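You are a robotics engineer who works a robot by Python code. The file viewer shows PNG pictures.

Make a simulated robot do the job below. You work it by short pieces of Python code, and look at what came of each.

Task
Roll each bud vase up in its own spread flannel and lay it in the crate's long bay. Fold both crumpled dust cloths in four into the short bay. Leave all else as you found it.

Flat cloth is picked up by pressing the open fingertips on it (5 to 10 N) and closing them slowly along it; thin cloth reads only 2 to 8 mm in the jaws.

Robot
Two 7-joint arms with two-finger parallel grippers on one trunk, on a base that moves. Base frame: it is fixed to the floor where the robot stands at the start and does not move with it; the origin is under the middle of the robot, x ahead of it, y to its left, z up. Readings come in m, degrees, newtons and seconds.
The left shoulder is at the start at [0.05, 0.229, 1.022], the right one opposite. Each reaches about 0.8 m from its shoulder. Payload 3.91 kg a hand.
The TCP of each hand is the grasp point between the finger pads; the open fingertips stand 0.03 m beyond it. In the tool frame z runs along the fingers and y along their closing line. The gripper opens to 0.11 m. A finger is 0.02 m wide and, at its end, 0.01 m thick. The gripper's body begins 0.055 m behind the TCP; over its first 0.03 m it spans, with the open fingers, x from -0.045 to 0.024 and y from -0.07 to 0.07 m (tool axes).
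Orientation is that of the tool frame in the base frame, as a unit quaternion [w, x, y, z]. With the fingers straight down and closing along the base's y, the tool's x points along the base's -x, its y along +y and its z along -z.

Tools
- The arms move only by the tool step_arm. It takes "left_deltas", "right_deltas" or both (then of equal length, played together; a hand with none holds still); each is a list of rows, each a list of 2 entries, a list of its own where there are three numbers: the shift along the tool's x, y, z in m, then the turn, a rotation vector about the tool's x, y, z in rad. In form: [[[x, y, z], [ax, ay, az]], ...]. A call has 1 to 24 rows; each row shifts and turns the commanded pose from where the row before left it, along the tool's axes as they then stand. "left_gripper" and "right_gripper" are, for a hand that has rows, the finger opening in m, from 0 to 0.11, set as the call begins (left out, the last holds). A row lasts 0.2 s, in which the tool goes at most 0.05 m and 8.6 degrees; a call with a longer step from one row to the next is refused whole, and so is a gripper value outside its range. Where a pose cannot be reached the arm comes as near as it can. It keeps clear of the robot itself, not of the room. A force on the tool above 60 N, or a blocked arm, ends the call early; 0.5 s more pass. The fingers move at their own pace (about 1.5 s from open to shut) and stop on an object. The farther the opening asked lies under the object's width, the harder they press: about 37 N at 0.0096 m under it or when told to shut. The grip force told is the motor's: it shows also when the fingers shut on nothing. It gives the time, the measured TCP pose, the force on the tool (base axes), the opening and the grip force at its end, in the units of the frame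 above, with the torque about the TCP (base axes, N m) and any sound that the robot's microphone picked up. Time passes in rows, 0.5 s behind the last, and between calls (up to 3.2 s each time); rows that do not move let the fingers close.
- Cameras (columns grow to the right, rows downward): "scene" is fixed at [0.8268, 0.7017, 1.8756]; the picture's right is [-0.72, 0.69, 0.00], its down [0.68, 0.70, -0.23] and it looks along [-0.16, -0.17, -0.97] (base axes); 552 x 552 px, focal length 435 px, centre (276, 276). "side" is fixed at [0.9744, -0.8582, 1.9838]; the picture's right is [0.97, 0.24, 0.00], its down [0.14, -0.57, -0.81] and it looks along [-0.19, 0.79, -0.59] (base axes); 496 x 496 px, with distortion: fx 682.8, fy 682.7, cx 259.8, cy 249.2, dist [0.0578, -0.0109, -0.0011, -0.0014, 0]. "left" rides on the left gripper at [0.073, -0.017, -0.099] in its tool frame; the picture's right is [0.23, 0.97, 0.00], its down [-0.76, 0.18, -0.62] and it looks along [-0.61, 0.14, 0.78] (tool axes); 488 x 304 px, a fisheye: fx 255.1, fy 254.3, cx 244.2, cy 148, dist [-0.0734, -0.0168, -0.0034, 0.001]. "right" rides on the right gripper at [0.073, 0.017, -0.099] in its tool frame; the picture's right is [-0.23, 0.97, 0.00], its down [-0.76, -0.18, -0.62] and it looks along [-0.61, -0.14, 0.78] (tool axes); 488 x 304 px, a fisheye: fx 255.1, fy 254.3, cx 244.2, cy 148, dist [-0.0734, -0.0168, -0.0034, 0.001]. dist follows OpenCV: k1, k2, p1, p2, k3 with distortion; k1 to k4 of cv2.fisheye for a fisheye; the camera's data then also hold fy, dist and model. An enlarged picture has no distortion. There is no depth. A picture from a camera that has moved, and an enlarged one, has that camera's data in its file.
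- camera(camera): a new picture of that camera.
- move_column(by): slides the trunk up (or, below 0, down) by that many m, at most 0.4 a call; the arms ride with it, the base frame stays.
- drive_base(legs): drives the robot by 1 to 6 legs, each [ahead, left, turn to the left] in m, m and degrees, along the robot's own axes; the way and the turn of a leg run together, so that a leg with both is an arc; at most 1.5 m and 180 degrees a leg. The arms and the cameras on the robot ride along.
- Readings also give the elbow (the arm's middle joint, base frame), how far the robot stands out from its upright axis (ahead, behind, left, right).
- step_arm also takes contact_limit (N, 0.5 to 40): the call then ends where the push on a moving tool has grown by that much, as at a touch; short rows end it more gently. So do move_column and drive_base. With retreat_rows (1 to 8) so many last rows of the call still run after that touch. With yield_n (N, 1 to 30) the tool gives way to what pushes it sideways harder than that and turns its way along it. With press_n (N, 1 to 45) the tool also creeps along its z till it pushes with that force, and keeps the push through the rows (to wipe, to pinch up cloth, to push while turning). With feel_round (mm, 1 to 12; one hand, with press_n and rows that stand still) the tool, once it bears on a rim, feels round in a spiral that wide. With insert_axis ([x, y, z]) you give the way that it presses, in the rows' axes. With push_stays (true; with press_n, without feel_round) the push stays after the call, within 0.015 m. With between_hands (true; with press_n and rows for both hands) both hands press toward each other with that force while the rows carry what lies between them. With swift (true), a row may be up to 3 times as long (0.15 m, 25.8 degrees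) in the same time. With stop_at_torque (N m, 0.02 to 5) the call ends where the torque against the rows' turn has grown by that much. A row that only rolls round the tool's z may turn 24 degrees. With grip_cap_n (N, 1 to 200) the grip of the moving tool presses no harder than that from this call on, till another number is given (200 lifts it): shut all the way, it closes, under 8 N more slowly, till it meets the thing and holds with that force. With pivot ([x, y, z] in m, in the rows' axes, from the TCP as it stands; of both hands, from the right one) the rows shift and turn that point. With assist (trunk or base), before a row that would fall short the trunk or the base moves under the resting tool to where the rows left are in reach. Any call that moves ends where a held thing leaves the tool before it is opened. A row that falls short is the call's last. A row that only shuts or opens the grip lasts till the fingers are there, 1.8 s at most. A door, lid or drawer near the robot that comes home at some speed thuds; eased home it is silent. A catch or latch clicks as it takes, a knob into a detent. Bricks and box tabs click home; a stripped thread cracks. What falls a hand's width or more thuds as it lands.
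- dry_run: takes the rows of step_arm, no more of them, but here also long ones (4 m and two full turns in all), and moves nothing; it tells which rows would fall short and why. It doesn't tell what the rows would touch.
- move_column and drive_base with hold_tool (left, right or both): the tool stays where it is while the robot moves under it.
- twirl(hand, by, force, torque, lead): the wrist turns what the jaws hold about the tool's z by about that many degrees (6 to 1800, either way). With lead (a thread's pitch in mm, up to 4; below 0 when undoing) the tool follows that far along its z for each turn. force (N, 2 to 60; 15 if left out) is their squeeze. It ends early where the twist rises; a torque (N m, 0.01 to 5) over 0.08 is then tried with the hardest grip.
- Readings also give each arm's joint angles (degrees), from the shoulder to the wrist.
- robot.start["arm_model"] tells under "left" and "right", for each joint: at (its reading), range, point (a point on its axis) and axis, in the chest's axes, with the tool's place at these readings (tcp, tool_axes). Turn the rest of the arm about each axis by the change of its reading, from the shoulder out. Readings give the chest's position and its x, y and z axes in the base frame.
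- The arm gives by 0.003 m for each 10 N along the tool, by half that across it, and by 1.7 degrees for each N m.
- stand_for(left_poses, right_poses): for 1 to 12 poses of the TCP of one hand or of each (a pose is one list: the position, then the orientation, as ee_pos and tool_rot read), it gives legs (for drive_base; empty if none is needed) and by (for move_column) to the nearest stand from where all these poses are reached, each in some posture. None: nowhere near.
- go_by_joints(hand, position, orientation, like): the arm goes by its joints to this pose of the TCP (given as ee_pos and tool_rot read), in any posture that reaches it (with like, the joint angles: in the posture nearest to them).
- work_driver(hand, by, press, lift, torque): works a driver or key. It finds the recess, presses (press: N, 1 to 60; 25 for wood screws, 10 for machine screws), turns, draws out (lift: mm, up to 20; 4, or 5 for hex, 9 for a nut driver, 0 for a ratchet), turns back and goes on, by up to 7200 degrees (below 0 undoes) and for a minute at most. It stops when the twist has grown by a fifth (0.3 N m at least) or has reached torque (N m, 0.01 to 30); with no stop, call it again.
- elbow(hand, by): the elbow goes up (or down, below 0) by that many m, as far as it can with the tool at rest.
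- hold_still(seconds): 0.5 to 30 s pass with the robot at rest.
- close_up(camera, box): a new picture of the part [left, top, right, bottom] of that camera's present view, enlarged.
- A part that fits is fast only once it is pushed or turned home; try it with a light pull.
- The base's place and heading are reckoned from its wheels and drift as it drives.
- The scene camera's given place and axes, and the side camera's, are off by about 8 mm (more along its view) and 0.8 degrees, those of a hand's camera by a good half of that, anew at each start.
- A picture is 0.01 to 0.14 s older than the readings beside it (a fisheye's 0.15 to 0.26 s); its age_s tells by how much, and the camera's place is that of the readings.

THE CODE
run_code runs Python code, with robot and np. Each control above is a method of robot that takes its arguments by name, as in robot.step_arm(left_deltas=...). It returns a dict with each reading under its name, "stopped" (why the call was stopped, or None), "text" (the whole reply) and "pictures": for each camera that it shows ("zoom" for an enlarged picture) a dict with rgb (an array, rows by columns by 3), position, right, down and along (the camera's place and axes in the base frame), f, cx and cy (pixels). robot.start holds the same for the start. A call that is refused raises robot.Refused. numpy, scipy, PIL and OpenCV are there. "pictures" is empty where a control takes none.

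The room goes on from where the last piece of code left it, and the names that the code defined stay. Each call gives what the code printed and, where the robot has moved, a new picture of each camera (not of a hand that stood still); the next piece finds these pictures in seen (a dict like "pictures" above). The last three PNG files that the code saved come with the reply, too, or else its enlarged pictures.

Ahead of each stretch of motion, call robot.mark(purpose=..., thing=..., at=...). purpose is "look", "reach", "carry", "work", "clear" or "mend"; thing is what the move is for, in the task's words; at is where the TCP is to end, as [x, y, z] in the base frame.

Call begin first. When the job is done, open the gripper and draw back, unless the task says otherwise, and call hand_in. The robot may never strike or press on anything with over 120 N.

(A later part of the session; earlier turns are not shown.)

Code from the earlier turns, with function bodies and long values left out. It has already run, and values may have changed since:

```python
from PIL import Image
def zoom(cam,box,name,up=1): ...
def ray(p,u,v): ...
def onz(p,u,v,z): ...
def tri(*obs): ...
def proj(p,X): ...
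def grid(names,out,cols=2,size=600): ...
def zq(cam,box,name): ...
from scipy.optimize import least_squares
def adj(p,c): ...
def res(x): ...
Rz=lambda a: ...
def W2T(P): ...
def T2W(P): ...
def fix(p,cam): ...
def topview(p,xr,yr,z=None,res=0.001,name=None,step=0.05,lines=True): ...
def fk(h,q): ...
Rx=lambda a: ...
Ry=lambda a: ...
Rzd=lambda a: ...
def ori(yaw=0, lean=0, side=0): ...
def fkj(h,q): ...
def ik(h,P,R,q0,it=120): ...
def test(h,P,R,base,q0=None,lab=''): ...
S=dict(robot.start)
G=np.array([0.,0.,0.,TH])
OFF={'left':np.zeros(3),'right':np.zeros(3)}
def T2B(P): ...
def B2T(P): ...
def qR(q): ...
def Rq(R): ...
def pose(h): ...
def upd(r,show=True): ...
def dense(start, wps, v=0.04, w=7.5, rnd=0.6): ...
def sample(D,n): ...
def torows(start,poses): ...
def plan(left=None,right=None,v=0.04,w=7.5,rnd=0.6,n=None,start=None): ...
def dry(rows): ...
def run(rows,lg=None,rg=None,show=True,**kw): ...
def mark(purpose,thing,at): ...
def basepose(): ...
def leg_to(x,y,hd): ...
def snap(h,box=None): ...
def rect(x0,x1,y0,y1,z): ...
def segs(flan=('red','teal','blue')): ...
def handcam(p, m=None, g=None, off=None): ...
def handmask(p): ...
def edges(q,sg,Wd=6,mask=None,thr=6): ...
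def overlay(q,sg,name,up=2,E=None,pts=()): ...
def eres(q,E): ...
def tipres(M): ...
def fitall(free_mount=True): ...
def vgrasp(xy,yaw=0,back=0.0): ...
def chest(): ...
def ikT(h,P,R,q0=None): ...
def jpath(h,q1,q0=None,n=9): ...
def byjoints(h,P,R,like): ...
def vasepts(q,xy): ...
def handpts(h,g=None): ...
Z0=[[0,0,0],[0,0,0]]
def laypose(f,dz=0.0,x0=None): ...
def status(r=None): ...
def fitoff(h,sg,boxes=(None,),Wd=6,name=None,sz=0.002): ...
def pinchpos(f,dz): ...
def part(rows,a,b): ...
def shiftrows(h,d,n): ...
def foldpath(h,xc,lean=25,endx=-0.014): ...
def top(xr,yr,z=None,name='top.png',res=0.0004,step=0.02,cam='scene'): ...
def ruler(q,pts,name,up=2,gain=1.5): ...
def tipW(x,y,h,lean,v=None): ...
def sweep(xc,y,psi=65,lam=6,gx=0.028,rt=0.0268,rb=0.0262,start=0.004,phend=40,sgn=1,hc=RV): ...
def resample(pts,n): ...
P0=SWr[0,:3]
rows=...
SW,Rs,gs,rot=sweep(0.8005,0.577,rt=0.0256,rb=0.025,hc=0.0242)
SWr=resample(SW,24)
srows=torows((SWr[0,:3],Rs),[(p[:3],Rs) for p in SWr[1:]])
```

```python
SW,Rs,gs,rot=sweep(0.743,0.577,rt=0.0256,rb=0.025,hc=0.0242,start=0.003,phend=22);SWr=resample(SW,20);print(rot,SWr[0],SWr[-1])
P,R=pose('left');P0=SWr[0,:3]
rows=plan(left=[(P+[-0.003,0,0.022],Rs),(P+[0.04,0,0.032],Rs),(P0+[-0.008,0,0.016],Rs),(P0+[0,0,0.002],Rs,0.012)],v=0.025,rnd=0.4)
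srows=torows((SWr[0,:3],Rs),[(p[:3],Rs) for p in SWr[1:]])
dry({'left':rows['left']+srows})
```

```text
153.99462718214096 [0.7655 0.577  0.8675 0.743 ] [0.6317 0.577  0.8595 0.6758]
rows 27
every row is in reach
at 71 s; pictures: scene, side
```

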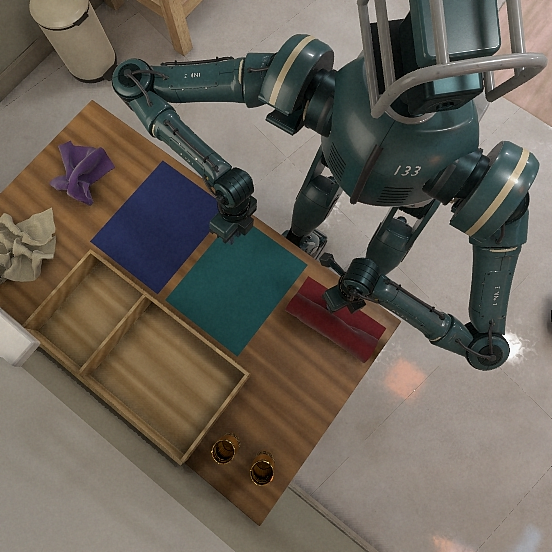

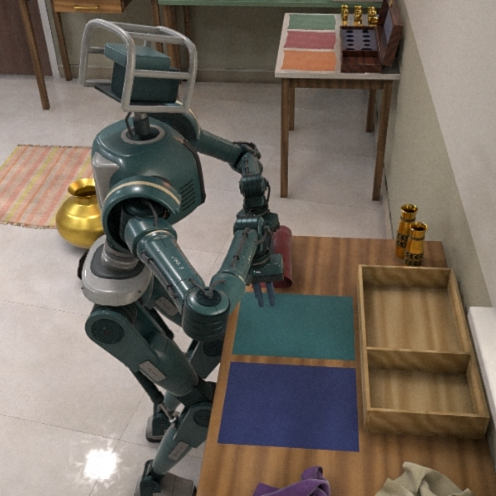

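```python
mark('work','red flannel',SWr[18,:3])
run(rows,show=False)
run({'left':shiftrows('left',[0,0,-0.002],1)+[Z0]*2+srows[:18]},press_n=4);print(SWr[18])
zoom('left',[100,0,340,240],'b',up=1.5)
top((0.58,0.92),(0.44,0.76),z=0.81)
```

```text
t=77.2 stopped=None
  l [0.6454 0.5772 0.8556] z [ 0.11 -0.   -0.99] x [-0.42 -0.91 -0.04] gap 0.0406 grip 0 F [-0.7 -1.4  2.6] q [  47   36  -75  138   52 -106  152] elb [0.61 0.87 0.97]
  r [0.7201 0.2705 0.92  ] z [ 0.18  0.   -0.98] x [ 0. -1. -0.] gap 0.0157 grip 0 F [ 1.4  1.  -0.3] q [ 78  63 -87 142  71 -88  -7] elb [ 0.63 -0.02  1.11]
[0.6451 0.577  0.8612 0.6825]
at 77 s; pictures: scene, left, side, b.png, top.png
```

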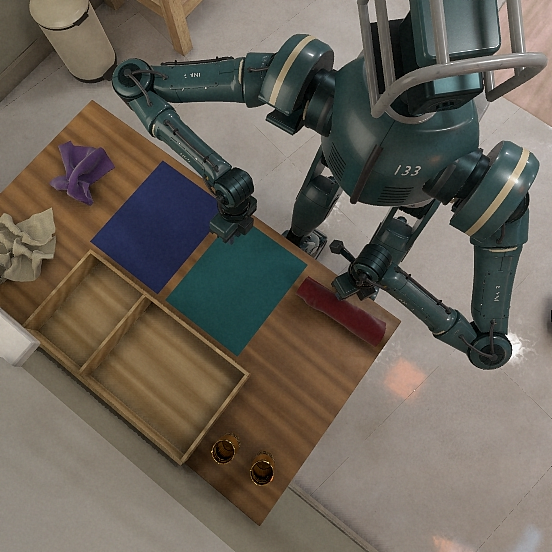

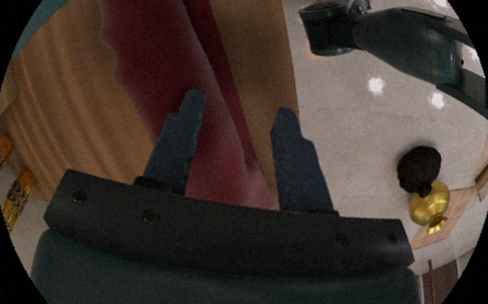

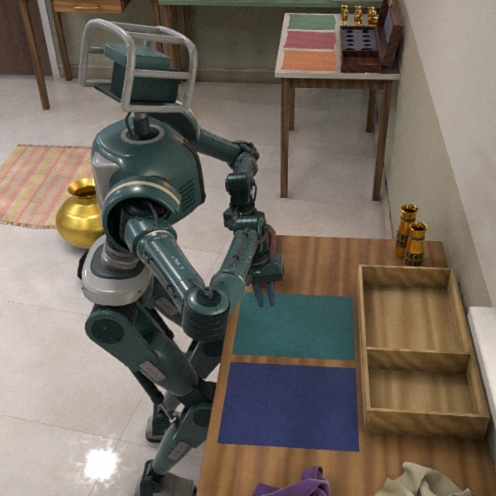

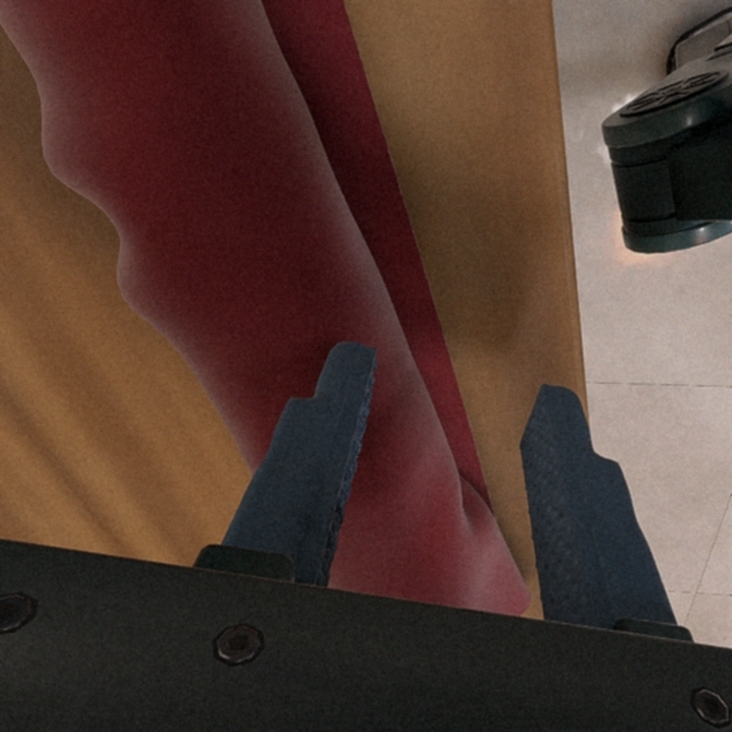

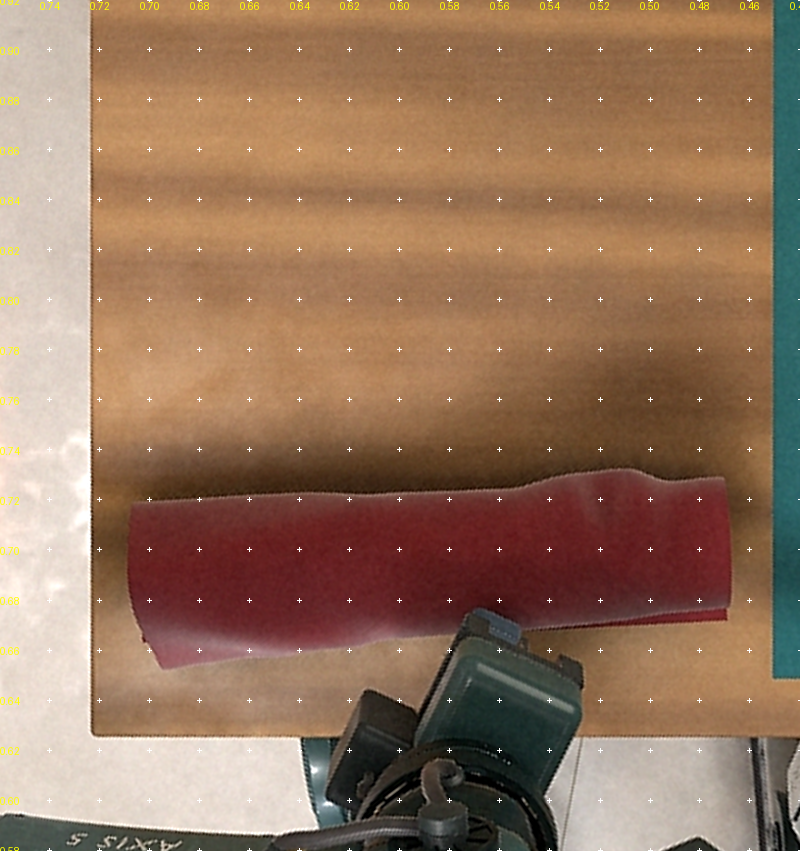

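```python
def ony(p,u,v,y):
    o,d=ray(p,u,v);o=W2T(o);d=W2T(d);return o+d*(y-o[1])/d[1]
q=fix(zoom('side',[60,180,300,420],'a',up=1),'side')
ruler(q,[([x,y,z],'%.2f'%x) for x in(0.39,0.45,0.5,0.55,0.6) for y in(0.34,) for z in(0.783,0.70)],'a.png')
for base in[(0.455,0.15,1.146,0),(0.47,0.15,1.146,0)]:
    test('left',[1.14,.343,.84],ori(90,30),base,lab='far slot')
    test('left',[1.03,.648,.895],ori(0,60),base,lab='v1 pre')
    test('left',[1.083,.648,.86],ori(0,60),base,lab='v1')
base=(0.395,0.21,1.146,0)
test('left',[1.073,.343,.84],ori(90,28),base,lab='mid slot')
test('left',[1.083,.648,.86],ori(0,60),base,lab='v1');test('left',[1.1,.56,.86],ori(0,60),base,lab='v2')
test('left',[.785,.325,.82],ori(90,0,30),base,lab='lay teal')
test('right',[.91,.247,.815],ori(90),base,lab='pinch');test('left',[.91,.407,.815],ori(90),base,lab='pinch')
test('left',[.645,.31,.856],ori(50,6),base,lab='sweep end')
```

```text
far slot               l err 0.000 margin  34 q [ 52.  11. -32.  55.  22. -71. 109.] elbow [0.76 0.43 0.97]
v1 pre                 l err 0.000 margin  59 q [ 14.  56.  -8.  85.  56. -34.   1.] elbow [0.57 0.64 0.98]
v1                     l err 0.000 margin  66 q [ 27.  46. -15.  68.  58. -32. -12.] elbow [0.62 0.6  0.96]
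far slot               l err 0.000 margin  35 q [ 49.  12. -30.  61.  20. -74. 110.] elbow [0.76 0.43 0.96]
v1 pre                 l err 0.000 margin  55 q [  9.  57.  -5.  89.  55. -33.   3.] elbow [0.56 0.64 0.98]
v1                     l err 0.000 margin  70 q [ 23.  48. -13.  72.  57. -32.  -9.] elbow [0.62 0.61 0.96]
mid slot               l err 0.000 margin  29 q [ 55.   6. -37.  53.  21. -73. 116.] elbow [0.71 0.46 0.98]
v1                     l err 0.000 margin  57 q [ 40.  38. -25.  59.  48. -31.  -4.] elbow [0.62 0.62 0.97]
v2                     l err 0.000 margin  55 q [ 42.  32. -31.  63.  29. -34.  16.] elbow [0.64 0.59 0.96]
lay teal               l err 0.000 margin  33 q [ 30.  41. -46. 111.  70. -78. 138.] elbow [0.58 0.63 0.94]
pinch                  r err 0.000 margin  23 q [ 73.  -0. -89.  58.  74. -82. -31.] elbow [0.74 0.   1.05]
pinch                  l err 0.000 margin  30 q [ 65.  36. -78.  82.  71. -85. 135.] elbow [0.69 0.6  1.04]
sweep end              l err 0.087 margin   0 q [-66. 147.  50. 142.  65. -61. 172.] elbow [0.7  0.59 1.24]
at 77 s; pictures: a.png
```

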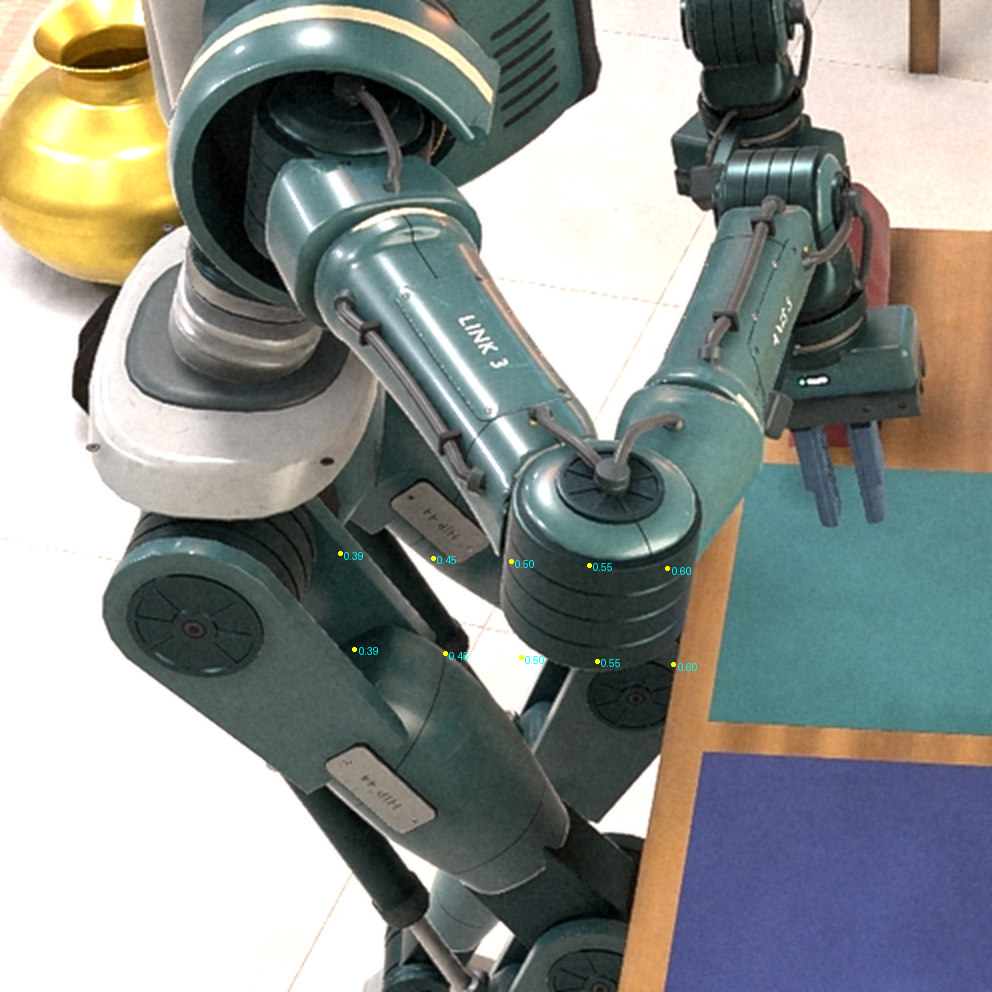

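```python
DT=0.007
def rollgrip(xc,y,zc,lean,yaw=0,back=0.0,psi=90):
    R=Rzd(yaw)@ori(psi,lean);return np.array([xc,y,zc])-(0.03-DT+back)*R[:,2],R
P,R=pose('left');ZR=0.810
Pg,Rg=rollgrip(0.695,0.585,ZR,-22,3);Pp,_=rollgrip(0.695,0.585,ZR,-22,3,0.042)
rows=plan(left=[(P+[0,0,0.028],R,0.02),(Pp+[-0.01,0,0.008],Rg),(Pp,Rg),(Pg,Rg,0.014)],v=0.025,rnd=0.5);dry(rows)
mark('reach','rolled bud vase',Pg)
run(part(rows,0,2),show=False);run(part(rows,2,None),lg=0.072)
zoom('left',[130,10,350,230],'b',up=1.5)
top((0.58,0.92),(0.44,0.76),z=0.81)
```

```text
rows 12
every row is in reach
t=80.4 stopped=None
  l [0.7036 0.5859 0.8304] z [-0.38 -0.02 -0.93] x [ 0.05 -1.   -0.  ] gap 0.0717 grip 0 F [ 0.7 -0.5  0.4] q [ 60  33 -80 106  85 -98 162] elb [0.64 0.86 1.01]
  r [0.7203 0.2706 0.92  ] z [ 0.18  0.   -0.98] x [ 0. -1. -0.] gap 0.0157 grip 0 F [ 1.3  1.5 -0.2] q [ 78  63 -87 142  71 -88  -7] elb [ 0.63 -0.02  1.11]
at 80 s; pictures: scene, left, side, b.png, top.png
```

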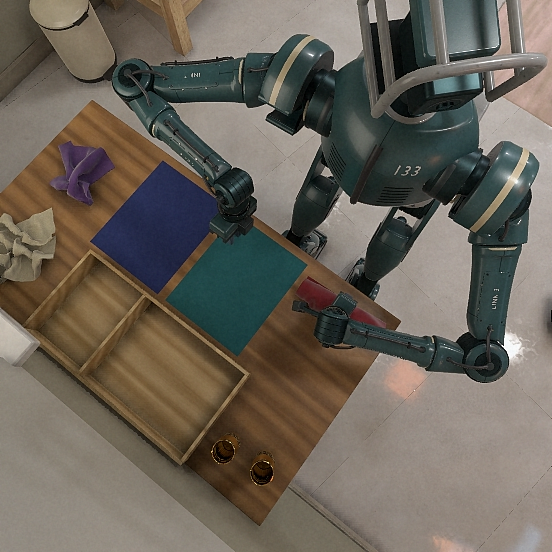

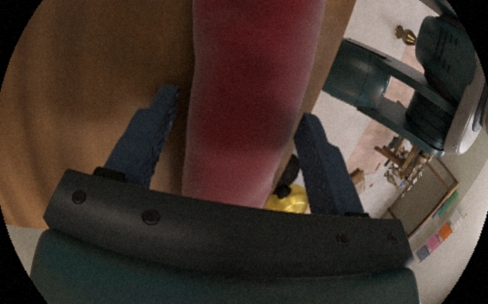

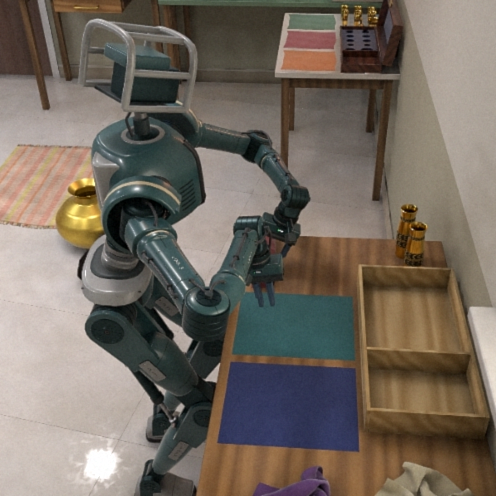

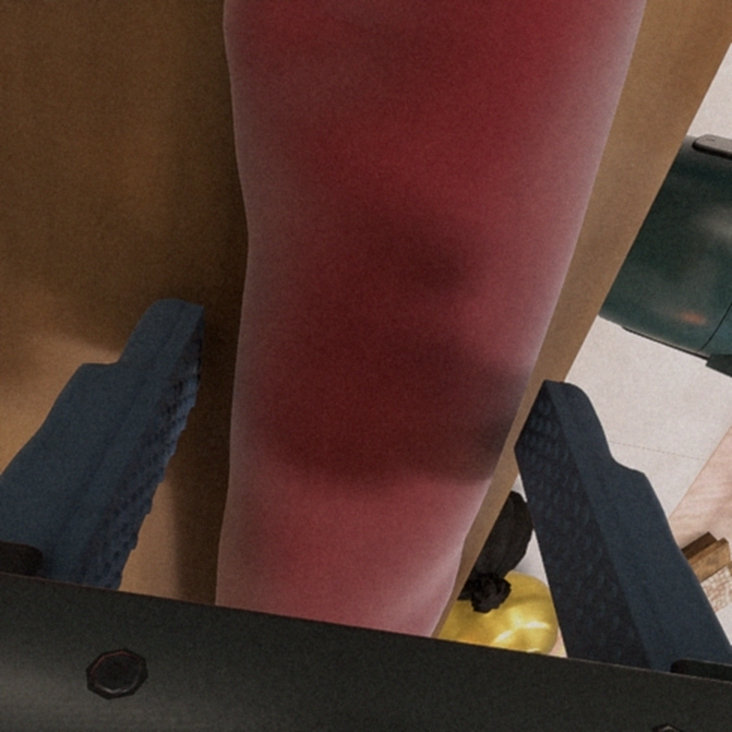

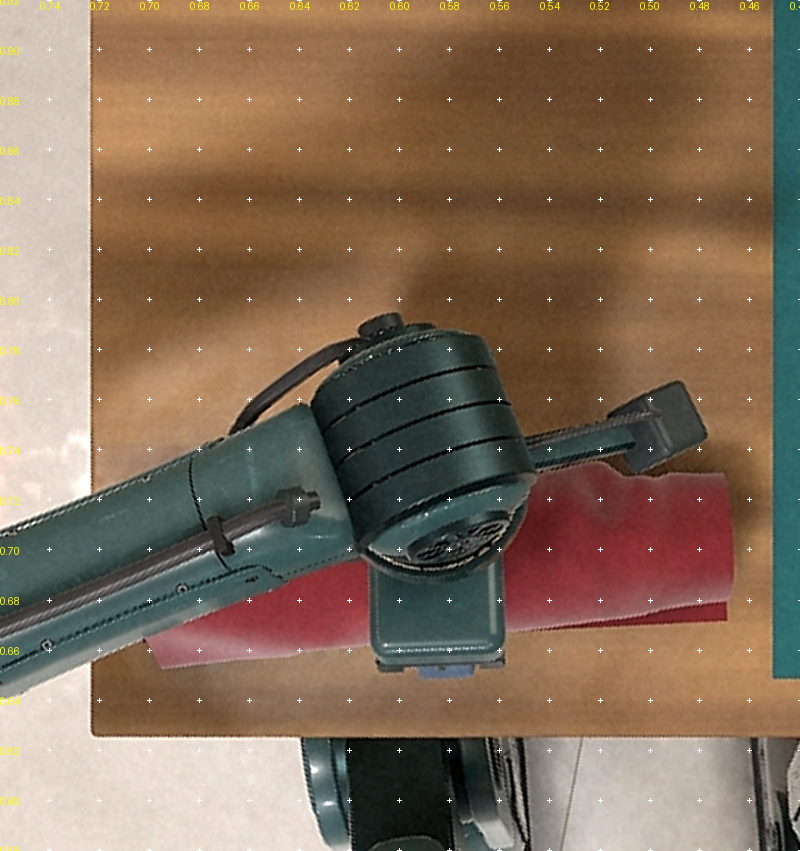

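```python
r=upd(robot.step_arm(left_deltas=[Z0],left_gripper=0.0,grip_cap_n=24))
W=[rollgrip(0.70,0.585,0.818,-10,3),rollgrip(0.73,0.59,0.86,8,2),rollgrip(0.85,0.63,0.925,30,0)]
W[0]=W[0]+(0.015,)
rows=plan(left=W,v=0.035,w=7);dry(rows)
if 0.045<S['left_finger_gap']<0.062:
    mark('carry','rolled bud vase',rollgrip(1.152,0.343,0.818,30)[0])
    run(rows)
    zoom('side',[250,180,380,310],'a',up=2)
```

```text
t=81.8 stopped=None
  l [0.7037 0.5853 0.8305] z [-0.38 -0.02 -0.93] x [ 0.05 -1.   -0.  ] gap 0.0506 grip 22 F [ 0.  -0.4  0.4] q [ 60  33 -80 106  85 -98 162] elb [0.65 0.86 1.01]
  r [0.7202 0.2705 0.92  ] z [ 0.18  0.   -0.98] x [ 0. -1. -0.] gap 0.0157 grip 0 F [ 1.6  1.4 -0.3] q [ 78  63 -87 142  71 -88  -7] elb [ 0.63 -0.02  1.11]
rows 11
every row is in reach
t=84.6 stopped=None
  l [0.839  0.6299 0.9445] z [ 0.5  -0.   -0.86] x [-0. -1.  0.] gap 0.0518 grip 23 F [-0.7 -0.3 -2. ] q [ 72  44 -77 121  51 -86 160] elb [0.63 0.91 1.08]
  r [0.7203 0.2706 0.9198] z [ 0.17  0.   -0.98] x [ 0. -1. -0.] gap 0.0157 grip 0 F [ 1.4  1.2 -0.1] q [ 78  63 -87 142  71 -88  -7] elb [ 0.63 -0.02  1.11]
at 85 s; pictures: scene, left, side, a.png
```

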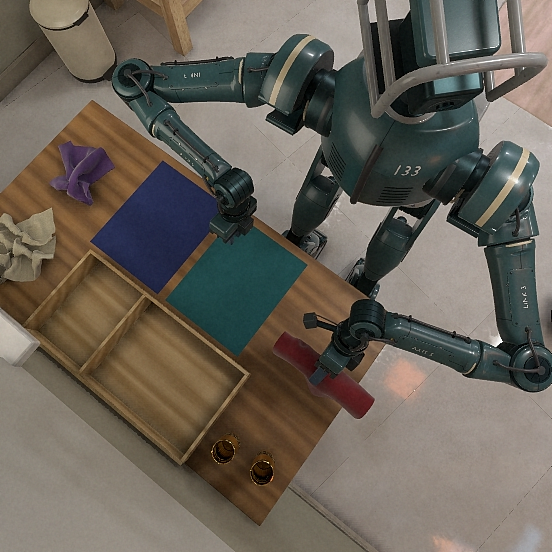

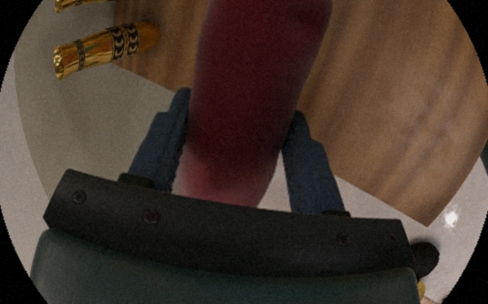

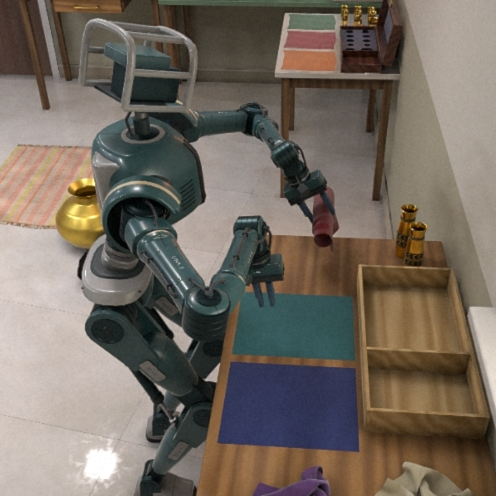

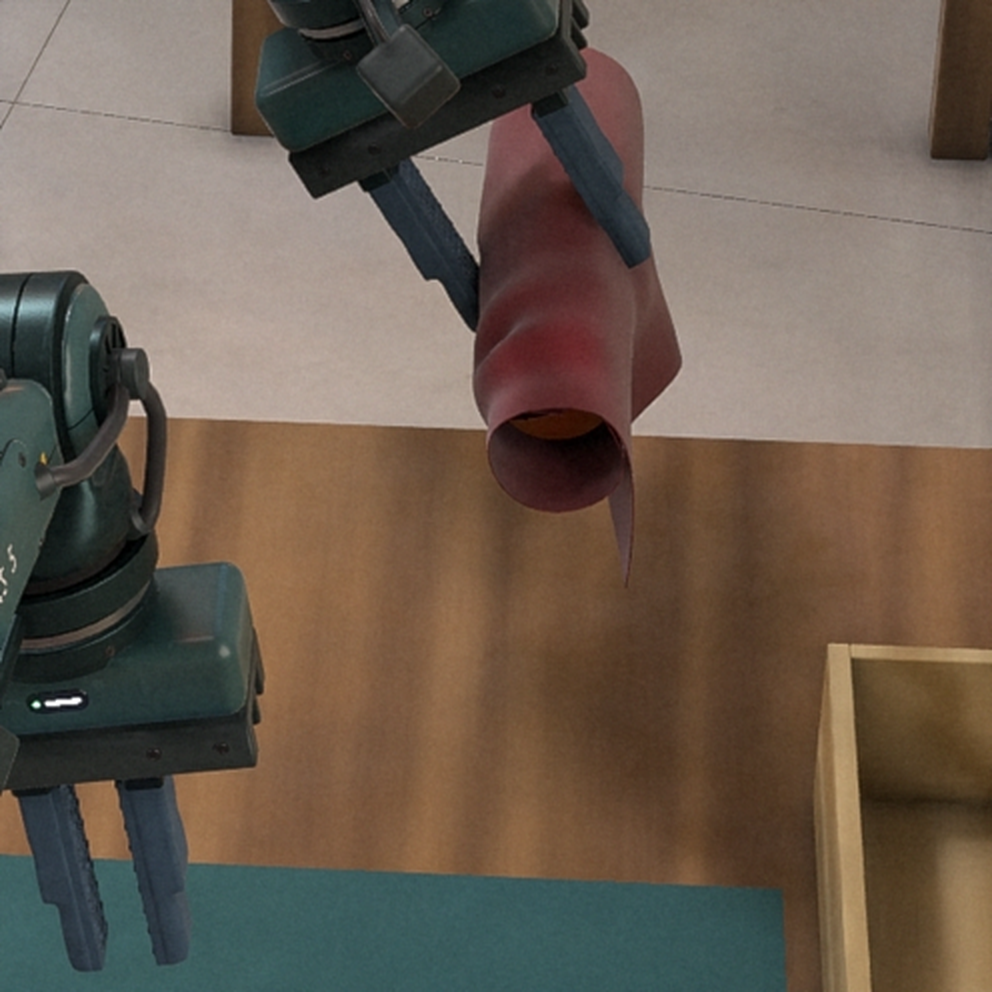

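```python
print(basepose());lg_=leg_to(0.455,0.17,0);print(lg_)
r=upd(robot.drive_base(legs=[lg_]));print(basepose())
CR=[(np.array(a,float),np.array(b,float)) for a,b in[((.954,-.004,.85),(.954,.504,.85)),((.954,.504,.85),(1.203,.504,.85))]]
p=snap('right');overlay(handcam(p),segs(('teal','blue'))+CR,'ov.png')
p=snap('left');overlay(handcam(p),segs(('teal','blue'))+CR,'ov2.png')
```

```text
(np.float64(0.3874000959407705), np.float64(0.45883966197066184), np.float64(4.340743351531307))
[0.05662628338750551, -0.2912621895920869, -4.340743351531307]
t=95.4 stopped=None
  l [0.9189 0.3021 0.9452] z [ 0.5  -0.04 -0.87] x [-0.08 -1.    0.  ] gap 0.0518 grip 23 F [-0.4 -0.2 -2. ] q [ 72  44 -77 121  51 -86 160] elb [0.73 0.59 1.08]
  r [ 0.774  -0.0474  0.9198] z [ 0.17 -0.01 -0.98] x [-0.07 -1.   -0.  ] gap 0.0157 grip 0 F [ 1.6  1.1 -0.2] q [ 78  63 -87 142  71 -88  -7] elb [ 0.66 -0.33  1.11]
(np.float64(0.45553833311907016), np.float64(0.1606798547627925), np.float64(0.04074335153130626))
at 95 s; pictures: scene, right, left, side, ov.png, ov2.png
```

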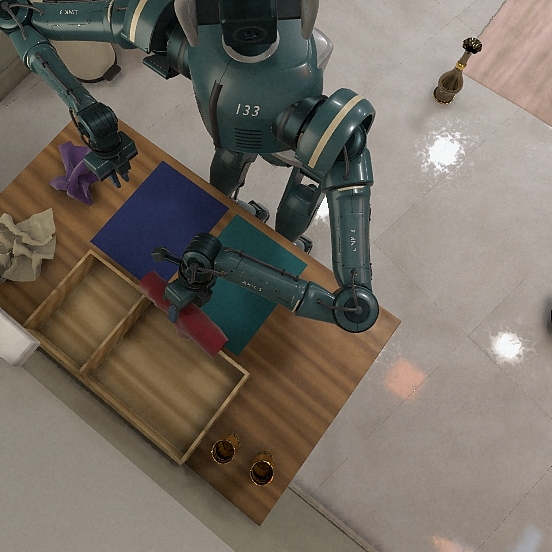

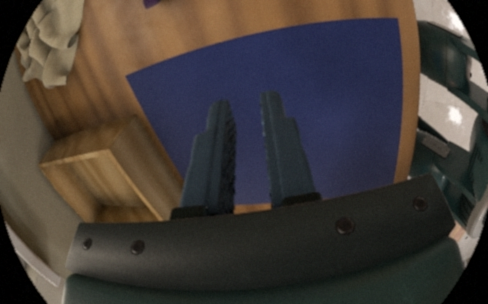

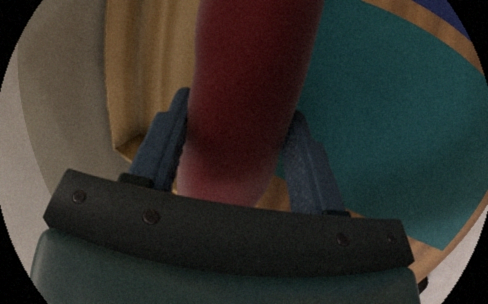

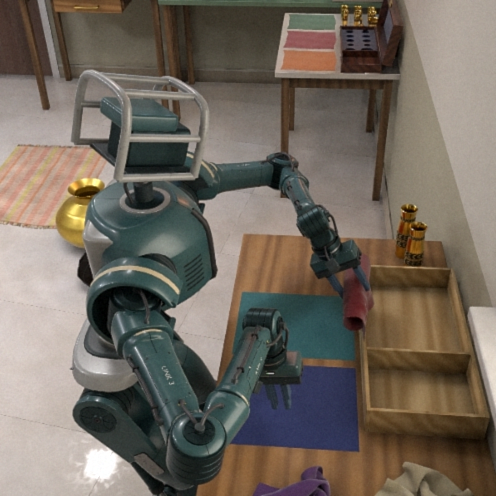

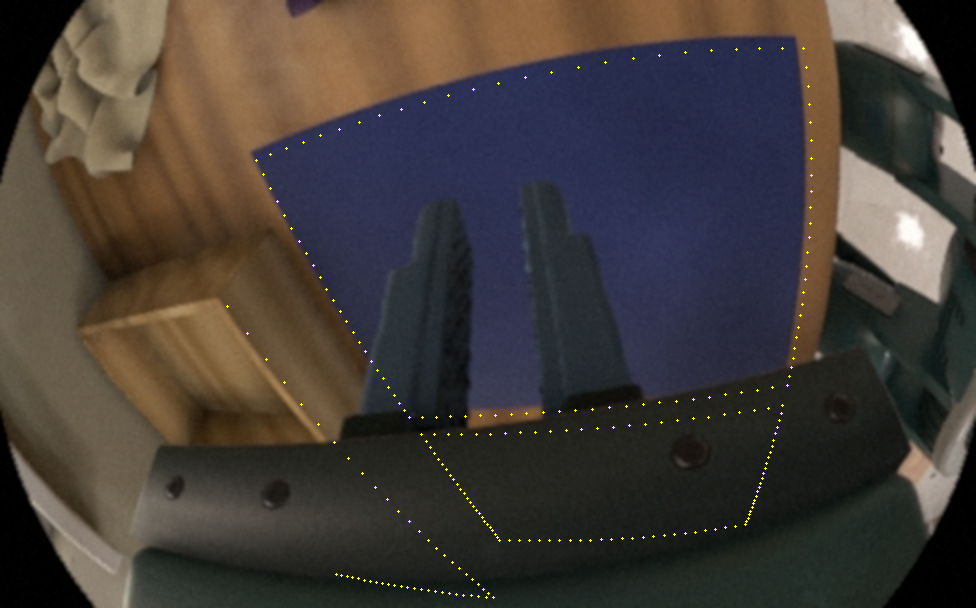

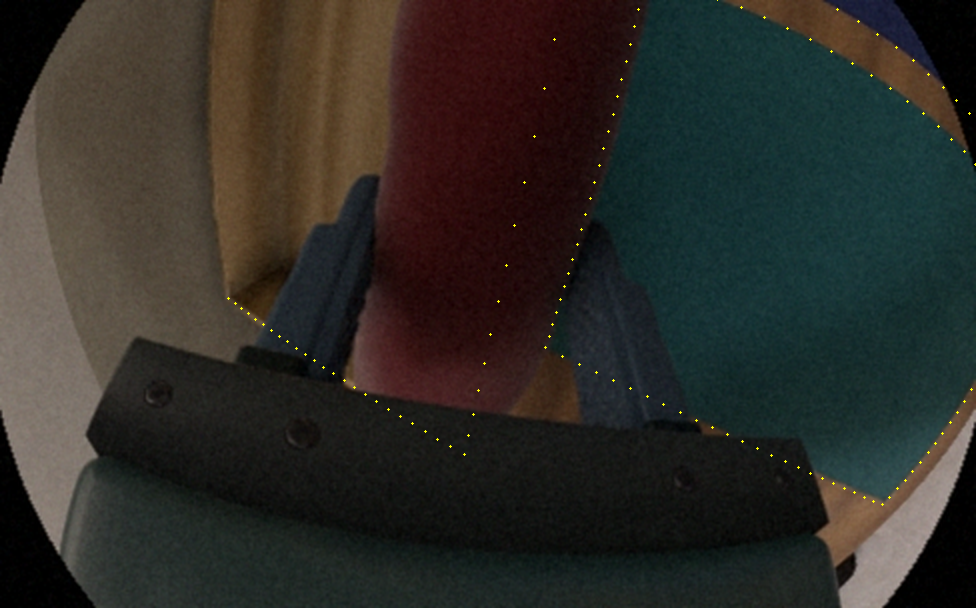

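```python
def refit(sg,hands=('left','right'),extra=(),W0=8):
    Ps=[snap(h) for h in hands]+list(extra);g0=G.copy();b=T2B([*basepose()[:2],0])
    def gg(d):
        g=g0.copy();g[3]+=d[2];g[:2]=(b+Rz(d[2])@(g0[:3]-b))[:2]+d[:2];return g
    x=np.zeros(3+3*len(Ps))
    cam=lambda x,i,p:handcam(p,g=gg(x[:3]),off=OFF[p['h']]+x[3+3*i:6+3*i])
    for w in(W0,4,3):
        Es=[edges(cam(x,i,p),sg,w,handmask(p)) for i,p in enumerate(Ps)]
        f=lambda x:np.concatenate([np.arcsinh(eres(cam(x,i,p),E)/0.6)/np.sqrt(max(len(E),15)/15) for i,(p,E) in enumerate(zip(Ps,Es))]+[x[:3]/[.02,.02,.02],x[3:]/.002])
        x=least_squares(f,x,x_scale=.003).x
    print('edges',[len(E) for E in Es],'dG',x[:3],'hand',x[3:]);G[:]=gg(x[:3])
    ims=[overlay(cam(x,i,p),sg,None,E=E) for i,(p,E) in enumerate(zip(Ps,Es))]
    I=Image.new('RGB',(976,sum(i.height for i in ims)));y=0
    for i in ims:I.paste(i,(0,y));y+=i.height
    I.save('ov.png')
refit(segs(('teal','blue')));status();print(basepose())
top((0.86,1.24),(-0.04,0.54),z=0.85,res=0.0005)
top((0.80,1.04),(0.12,0.48),z=0.925,res=0.0005,name='top2.png')
```

```text
edges [19, 45] dG [ 0.0003 -0.0042  0.0019] hand [ 0.0032 -0.0026  0.0024 -0.0032  0.0026  0.0016]
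t=95.4 stopped=None
  l [0.9196 0.3054 0.9452] z [ 0.5  -0.04 -0.87] x [-0.08 -1.    0.  ] gap 0.0518 grip 23 F [-0.4 -0.2 -2. ] q [ 72  44 -77 121  51 -86 160] elb [0.74 0.6  1.08]
  r [ 0.774  -0.0437  0.9198] z [ 0.17 -0.01 -0.98] x [-0.08 -1.   -0.  ] gap 0.0157 grip 0 F [ 1.6  1.1 -0.2] q [ 78  63 -87 142  71 -88  -7] elb [ 0.66 -0.33  1.11]
(np.float64(0.4559504618042056), np.float64(0.16489557425384924), np.float64(-0.06817828726430442))
at 95 s; pictures: ov.png, top.png, top2.png
```

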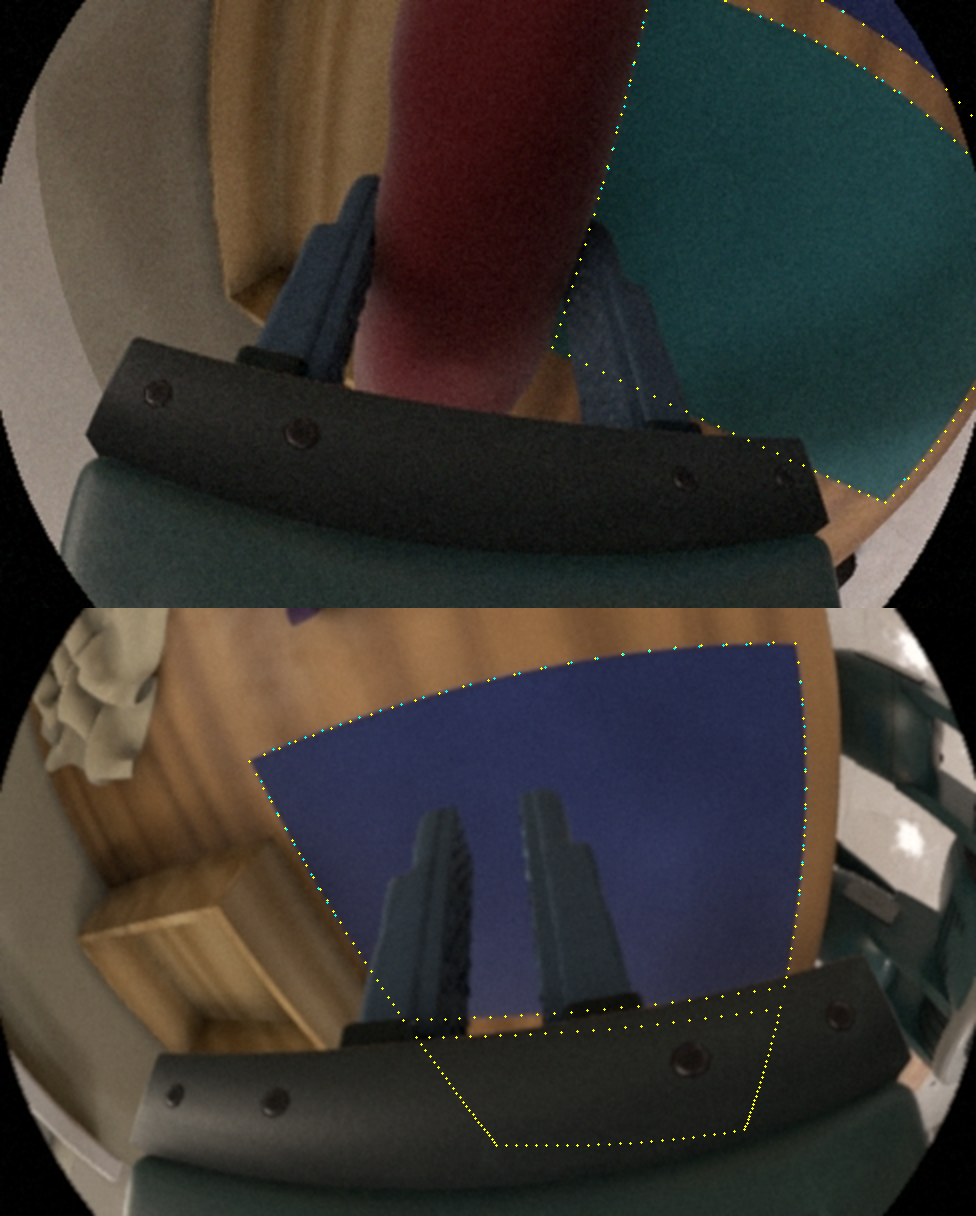

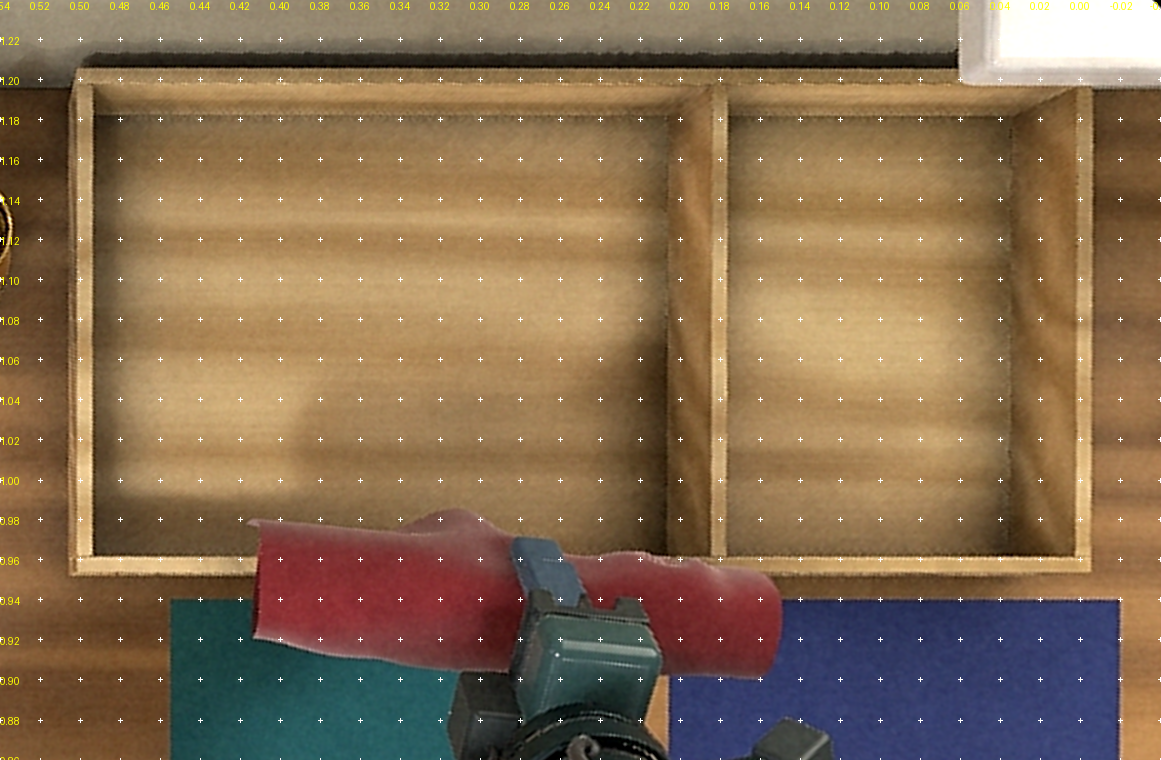

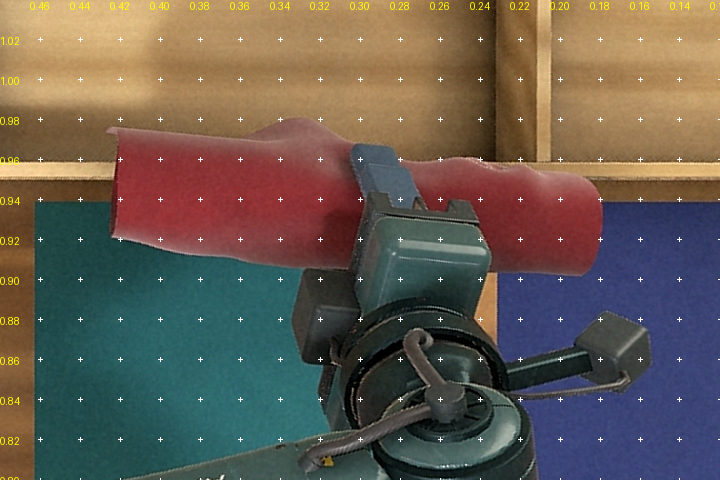

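```python
OFF['left']=OFF['left']+[0.003,-0.0026,0]
YB=0.339;ZF=0.790
W=[rollgrip(1.015,YB-0.005,0.915,30),rollgrip(1.085,YB,0.842,30),rollgrip(1.11,YB,0.827,30)+(0.025,),rollgrip(1.155,YB,0.824,30)+(0.018,)]
rows=plan(left=W,v=0.035);dry(rows)
mark('carry','rolled bud vase',rollgrip(1.155,YB,0.8165,30)[0])
run(rows)
zoom('side',[350,250,480,380],'a',up=2)
top((1.0,1.24),(0.16,0.52),z=0.824,res=0.0004)
```

```text
rows 11
every row is in reach
t=98.1 stopped=None
  l [1.1427 0.3397 0.8438] z [ 0.5  -0.   -0.87] x [ 0. -1.  0.] gap 0.0518 grip 23 F [-0.4 -0.2 -2.3] q [ 70  21 -78  54  54 -59 129] elb [0.79 0.49 1.05]
  r [ 0.774  -0.0432  0.9199] z [ 0.17 -0.01 -0.98] x [-0.08 -1.   -0.  ] gap 0.0157 grip 0 F [ 1.9  1.2 -0.2] q [ 78  63 -87 142  71 -88  -7] elb [ 0.66 -0.33  1.12]
at 98 s; pictures: scene, left, side, a.png, top.png
```

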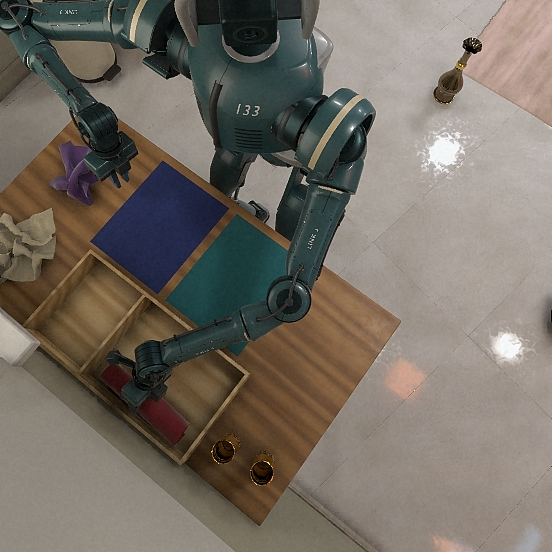

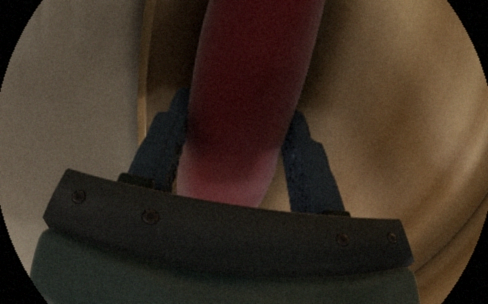

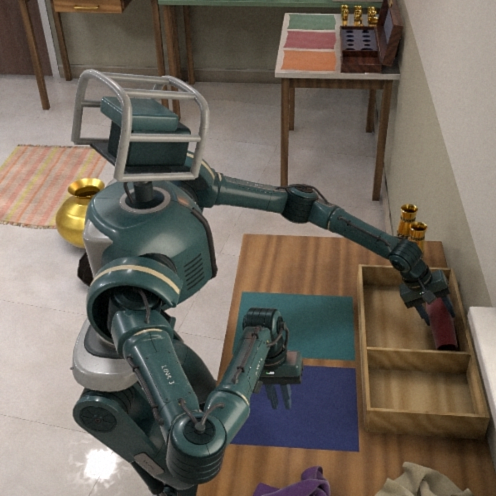

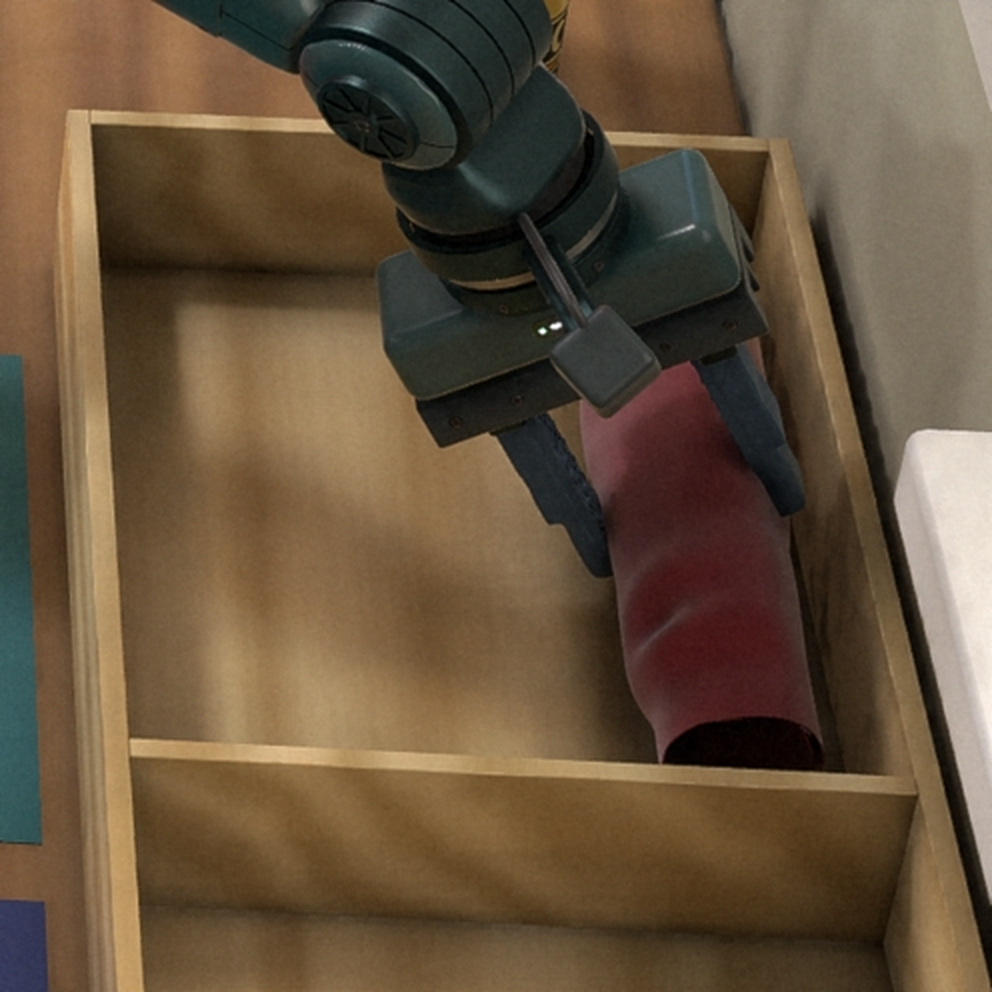

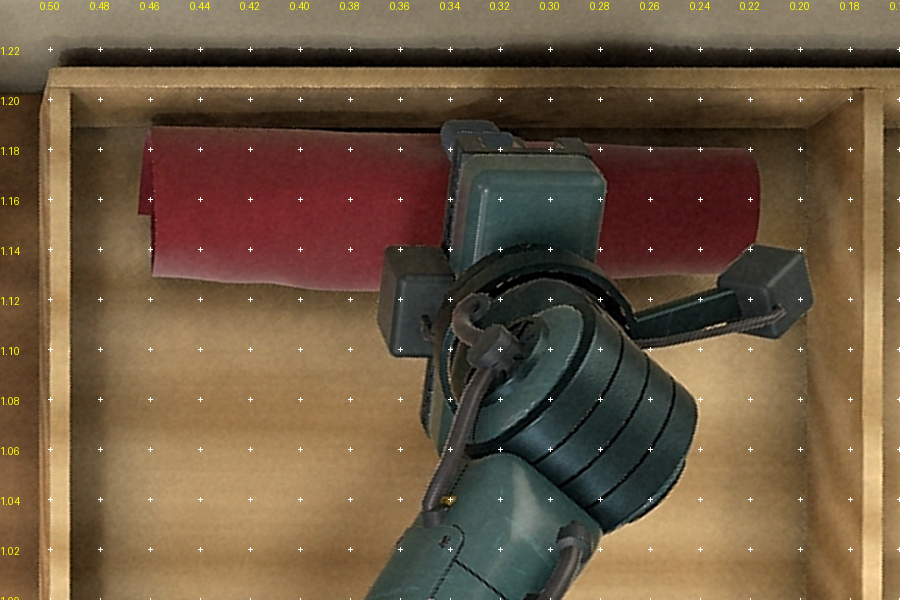

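```python
run(plan(left=[rollgrip(1.155,YB,0.820,24),rollgrip(1.155,YB,0.810,24)],v=0.004,w=3,rnd=0),contact_limit=3)
P,R=pose('left');print('roll centre',P+(0.03-DT)*R[:,2])
if S['stopped']:
    mark('clear','rolled bud vase',P+[-0.05,0,0.1])
    r=upd(robot.step_arm(left_deltas=[Z0],left_gripper=0.061))
zoom('side',[350,250,480,380],'a',up=2)
top((1.0,1.24),(0.16,0.52),z=0.816,res=0.0004)
```

```text
t=99.8 stopped=stopped in row 5 (left hand): the force on the tool changed by as much as was asked; the commanded pose now lies on the row's line, as far along as the tool got
  l [1.1466 0.3397 0.8389] z [ 0.4   0.   -0.91] x [ 0. -1. -0.] gap 0.0509 grip 20 F [ 0.3  0.  -2.5] q [ 72  15 -76  44  59 -62 121] elb [0.8  0.46 1.06]
  r [ 0.7739 -0.0433  0.9198] z [ 0.17 -0.01 -0.98] x [-0.08 -1.   -0.  ] gap 0.0157 grip 0 F [1.4 1.2 0. ] q [ 78  63 -87 142  71 -88  -7] elb [ 0.66 -0.33  1.12]
  > stopped in row 5 (left hand): the force on the tool changed by as much as was asked; the commanded pose now lies on the row's line, as far along as the tool got
roll centre [1.1559 0.3398 0.8178]
t=100.4 stopped=None
  l [1.1466 0.3392 0.8397] z [ 0.41  0.   -0.91] x [ 0. -1. -0.] gap 0.0608 grip 0 F [-0.  -0.2 -0.1] q [ 72  15 -76  44  59 -62 121] elb [0.8  0.46 1.06]
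  r [ 0.7739 -0.0433  0.92  ] z [ 0.17 -0.01 -0.98] x [-0.07 -1.   -0.  ] gap 0.0157 grip 0 F [ 1.4  1.1 -0.2] q [ 78  63 -87 142  71 -88  -7] elb [ 0.66 -0.33  1.12]
at 101 s; pictures: scene, left, side, a.png, top.png
```

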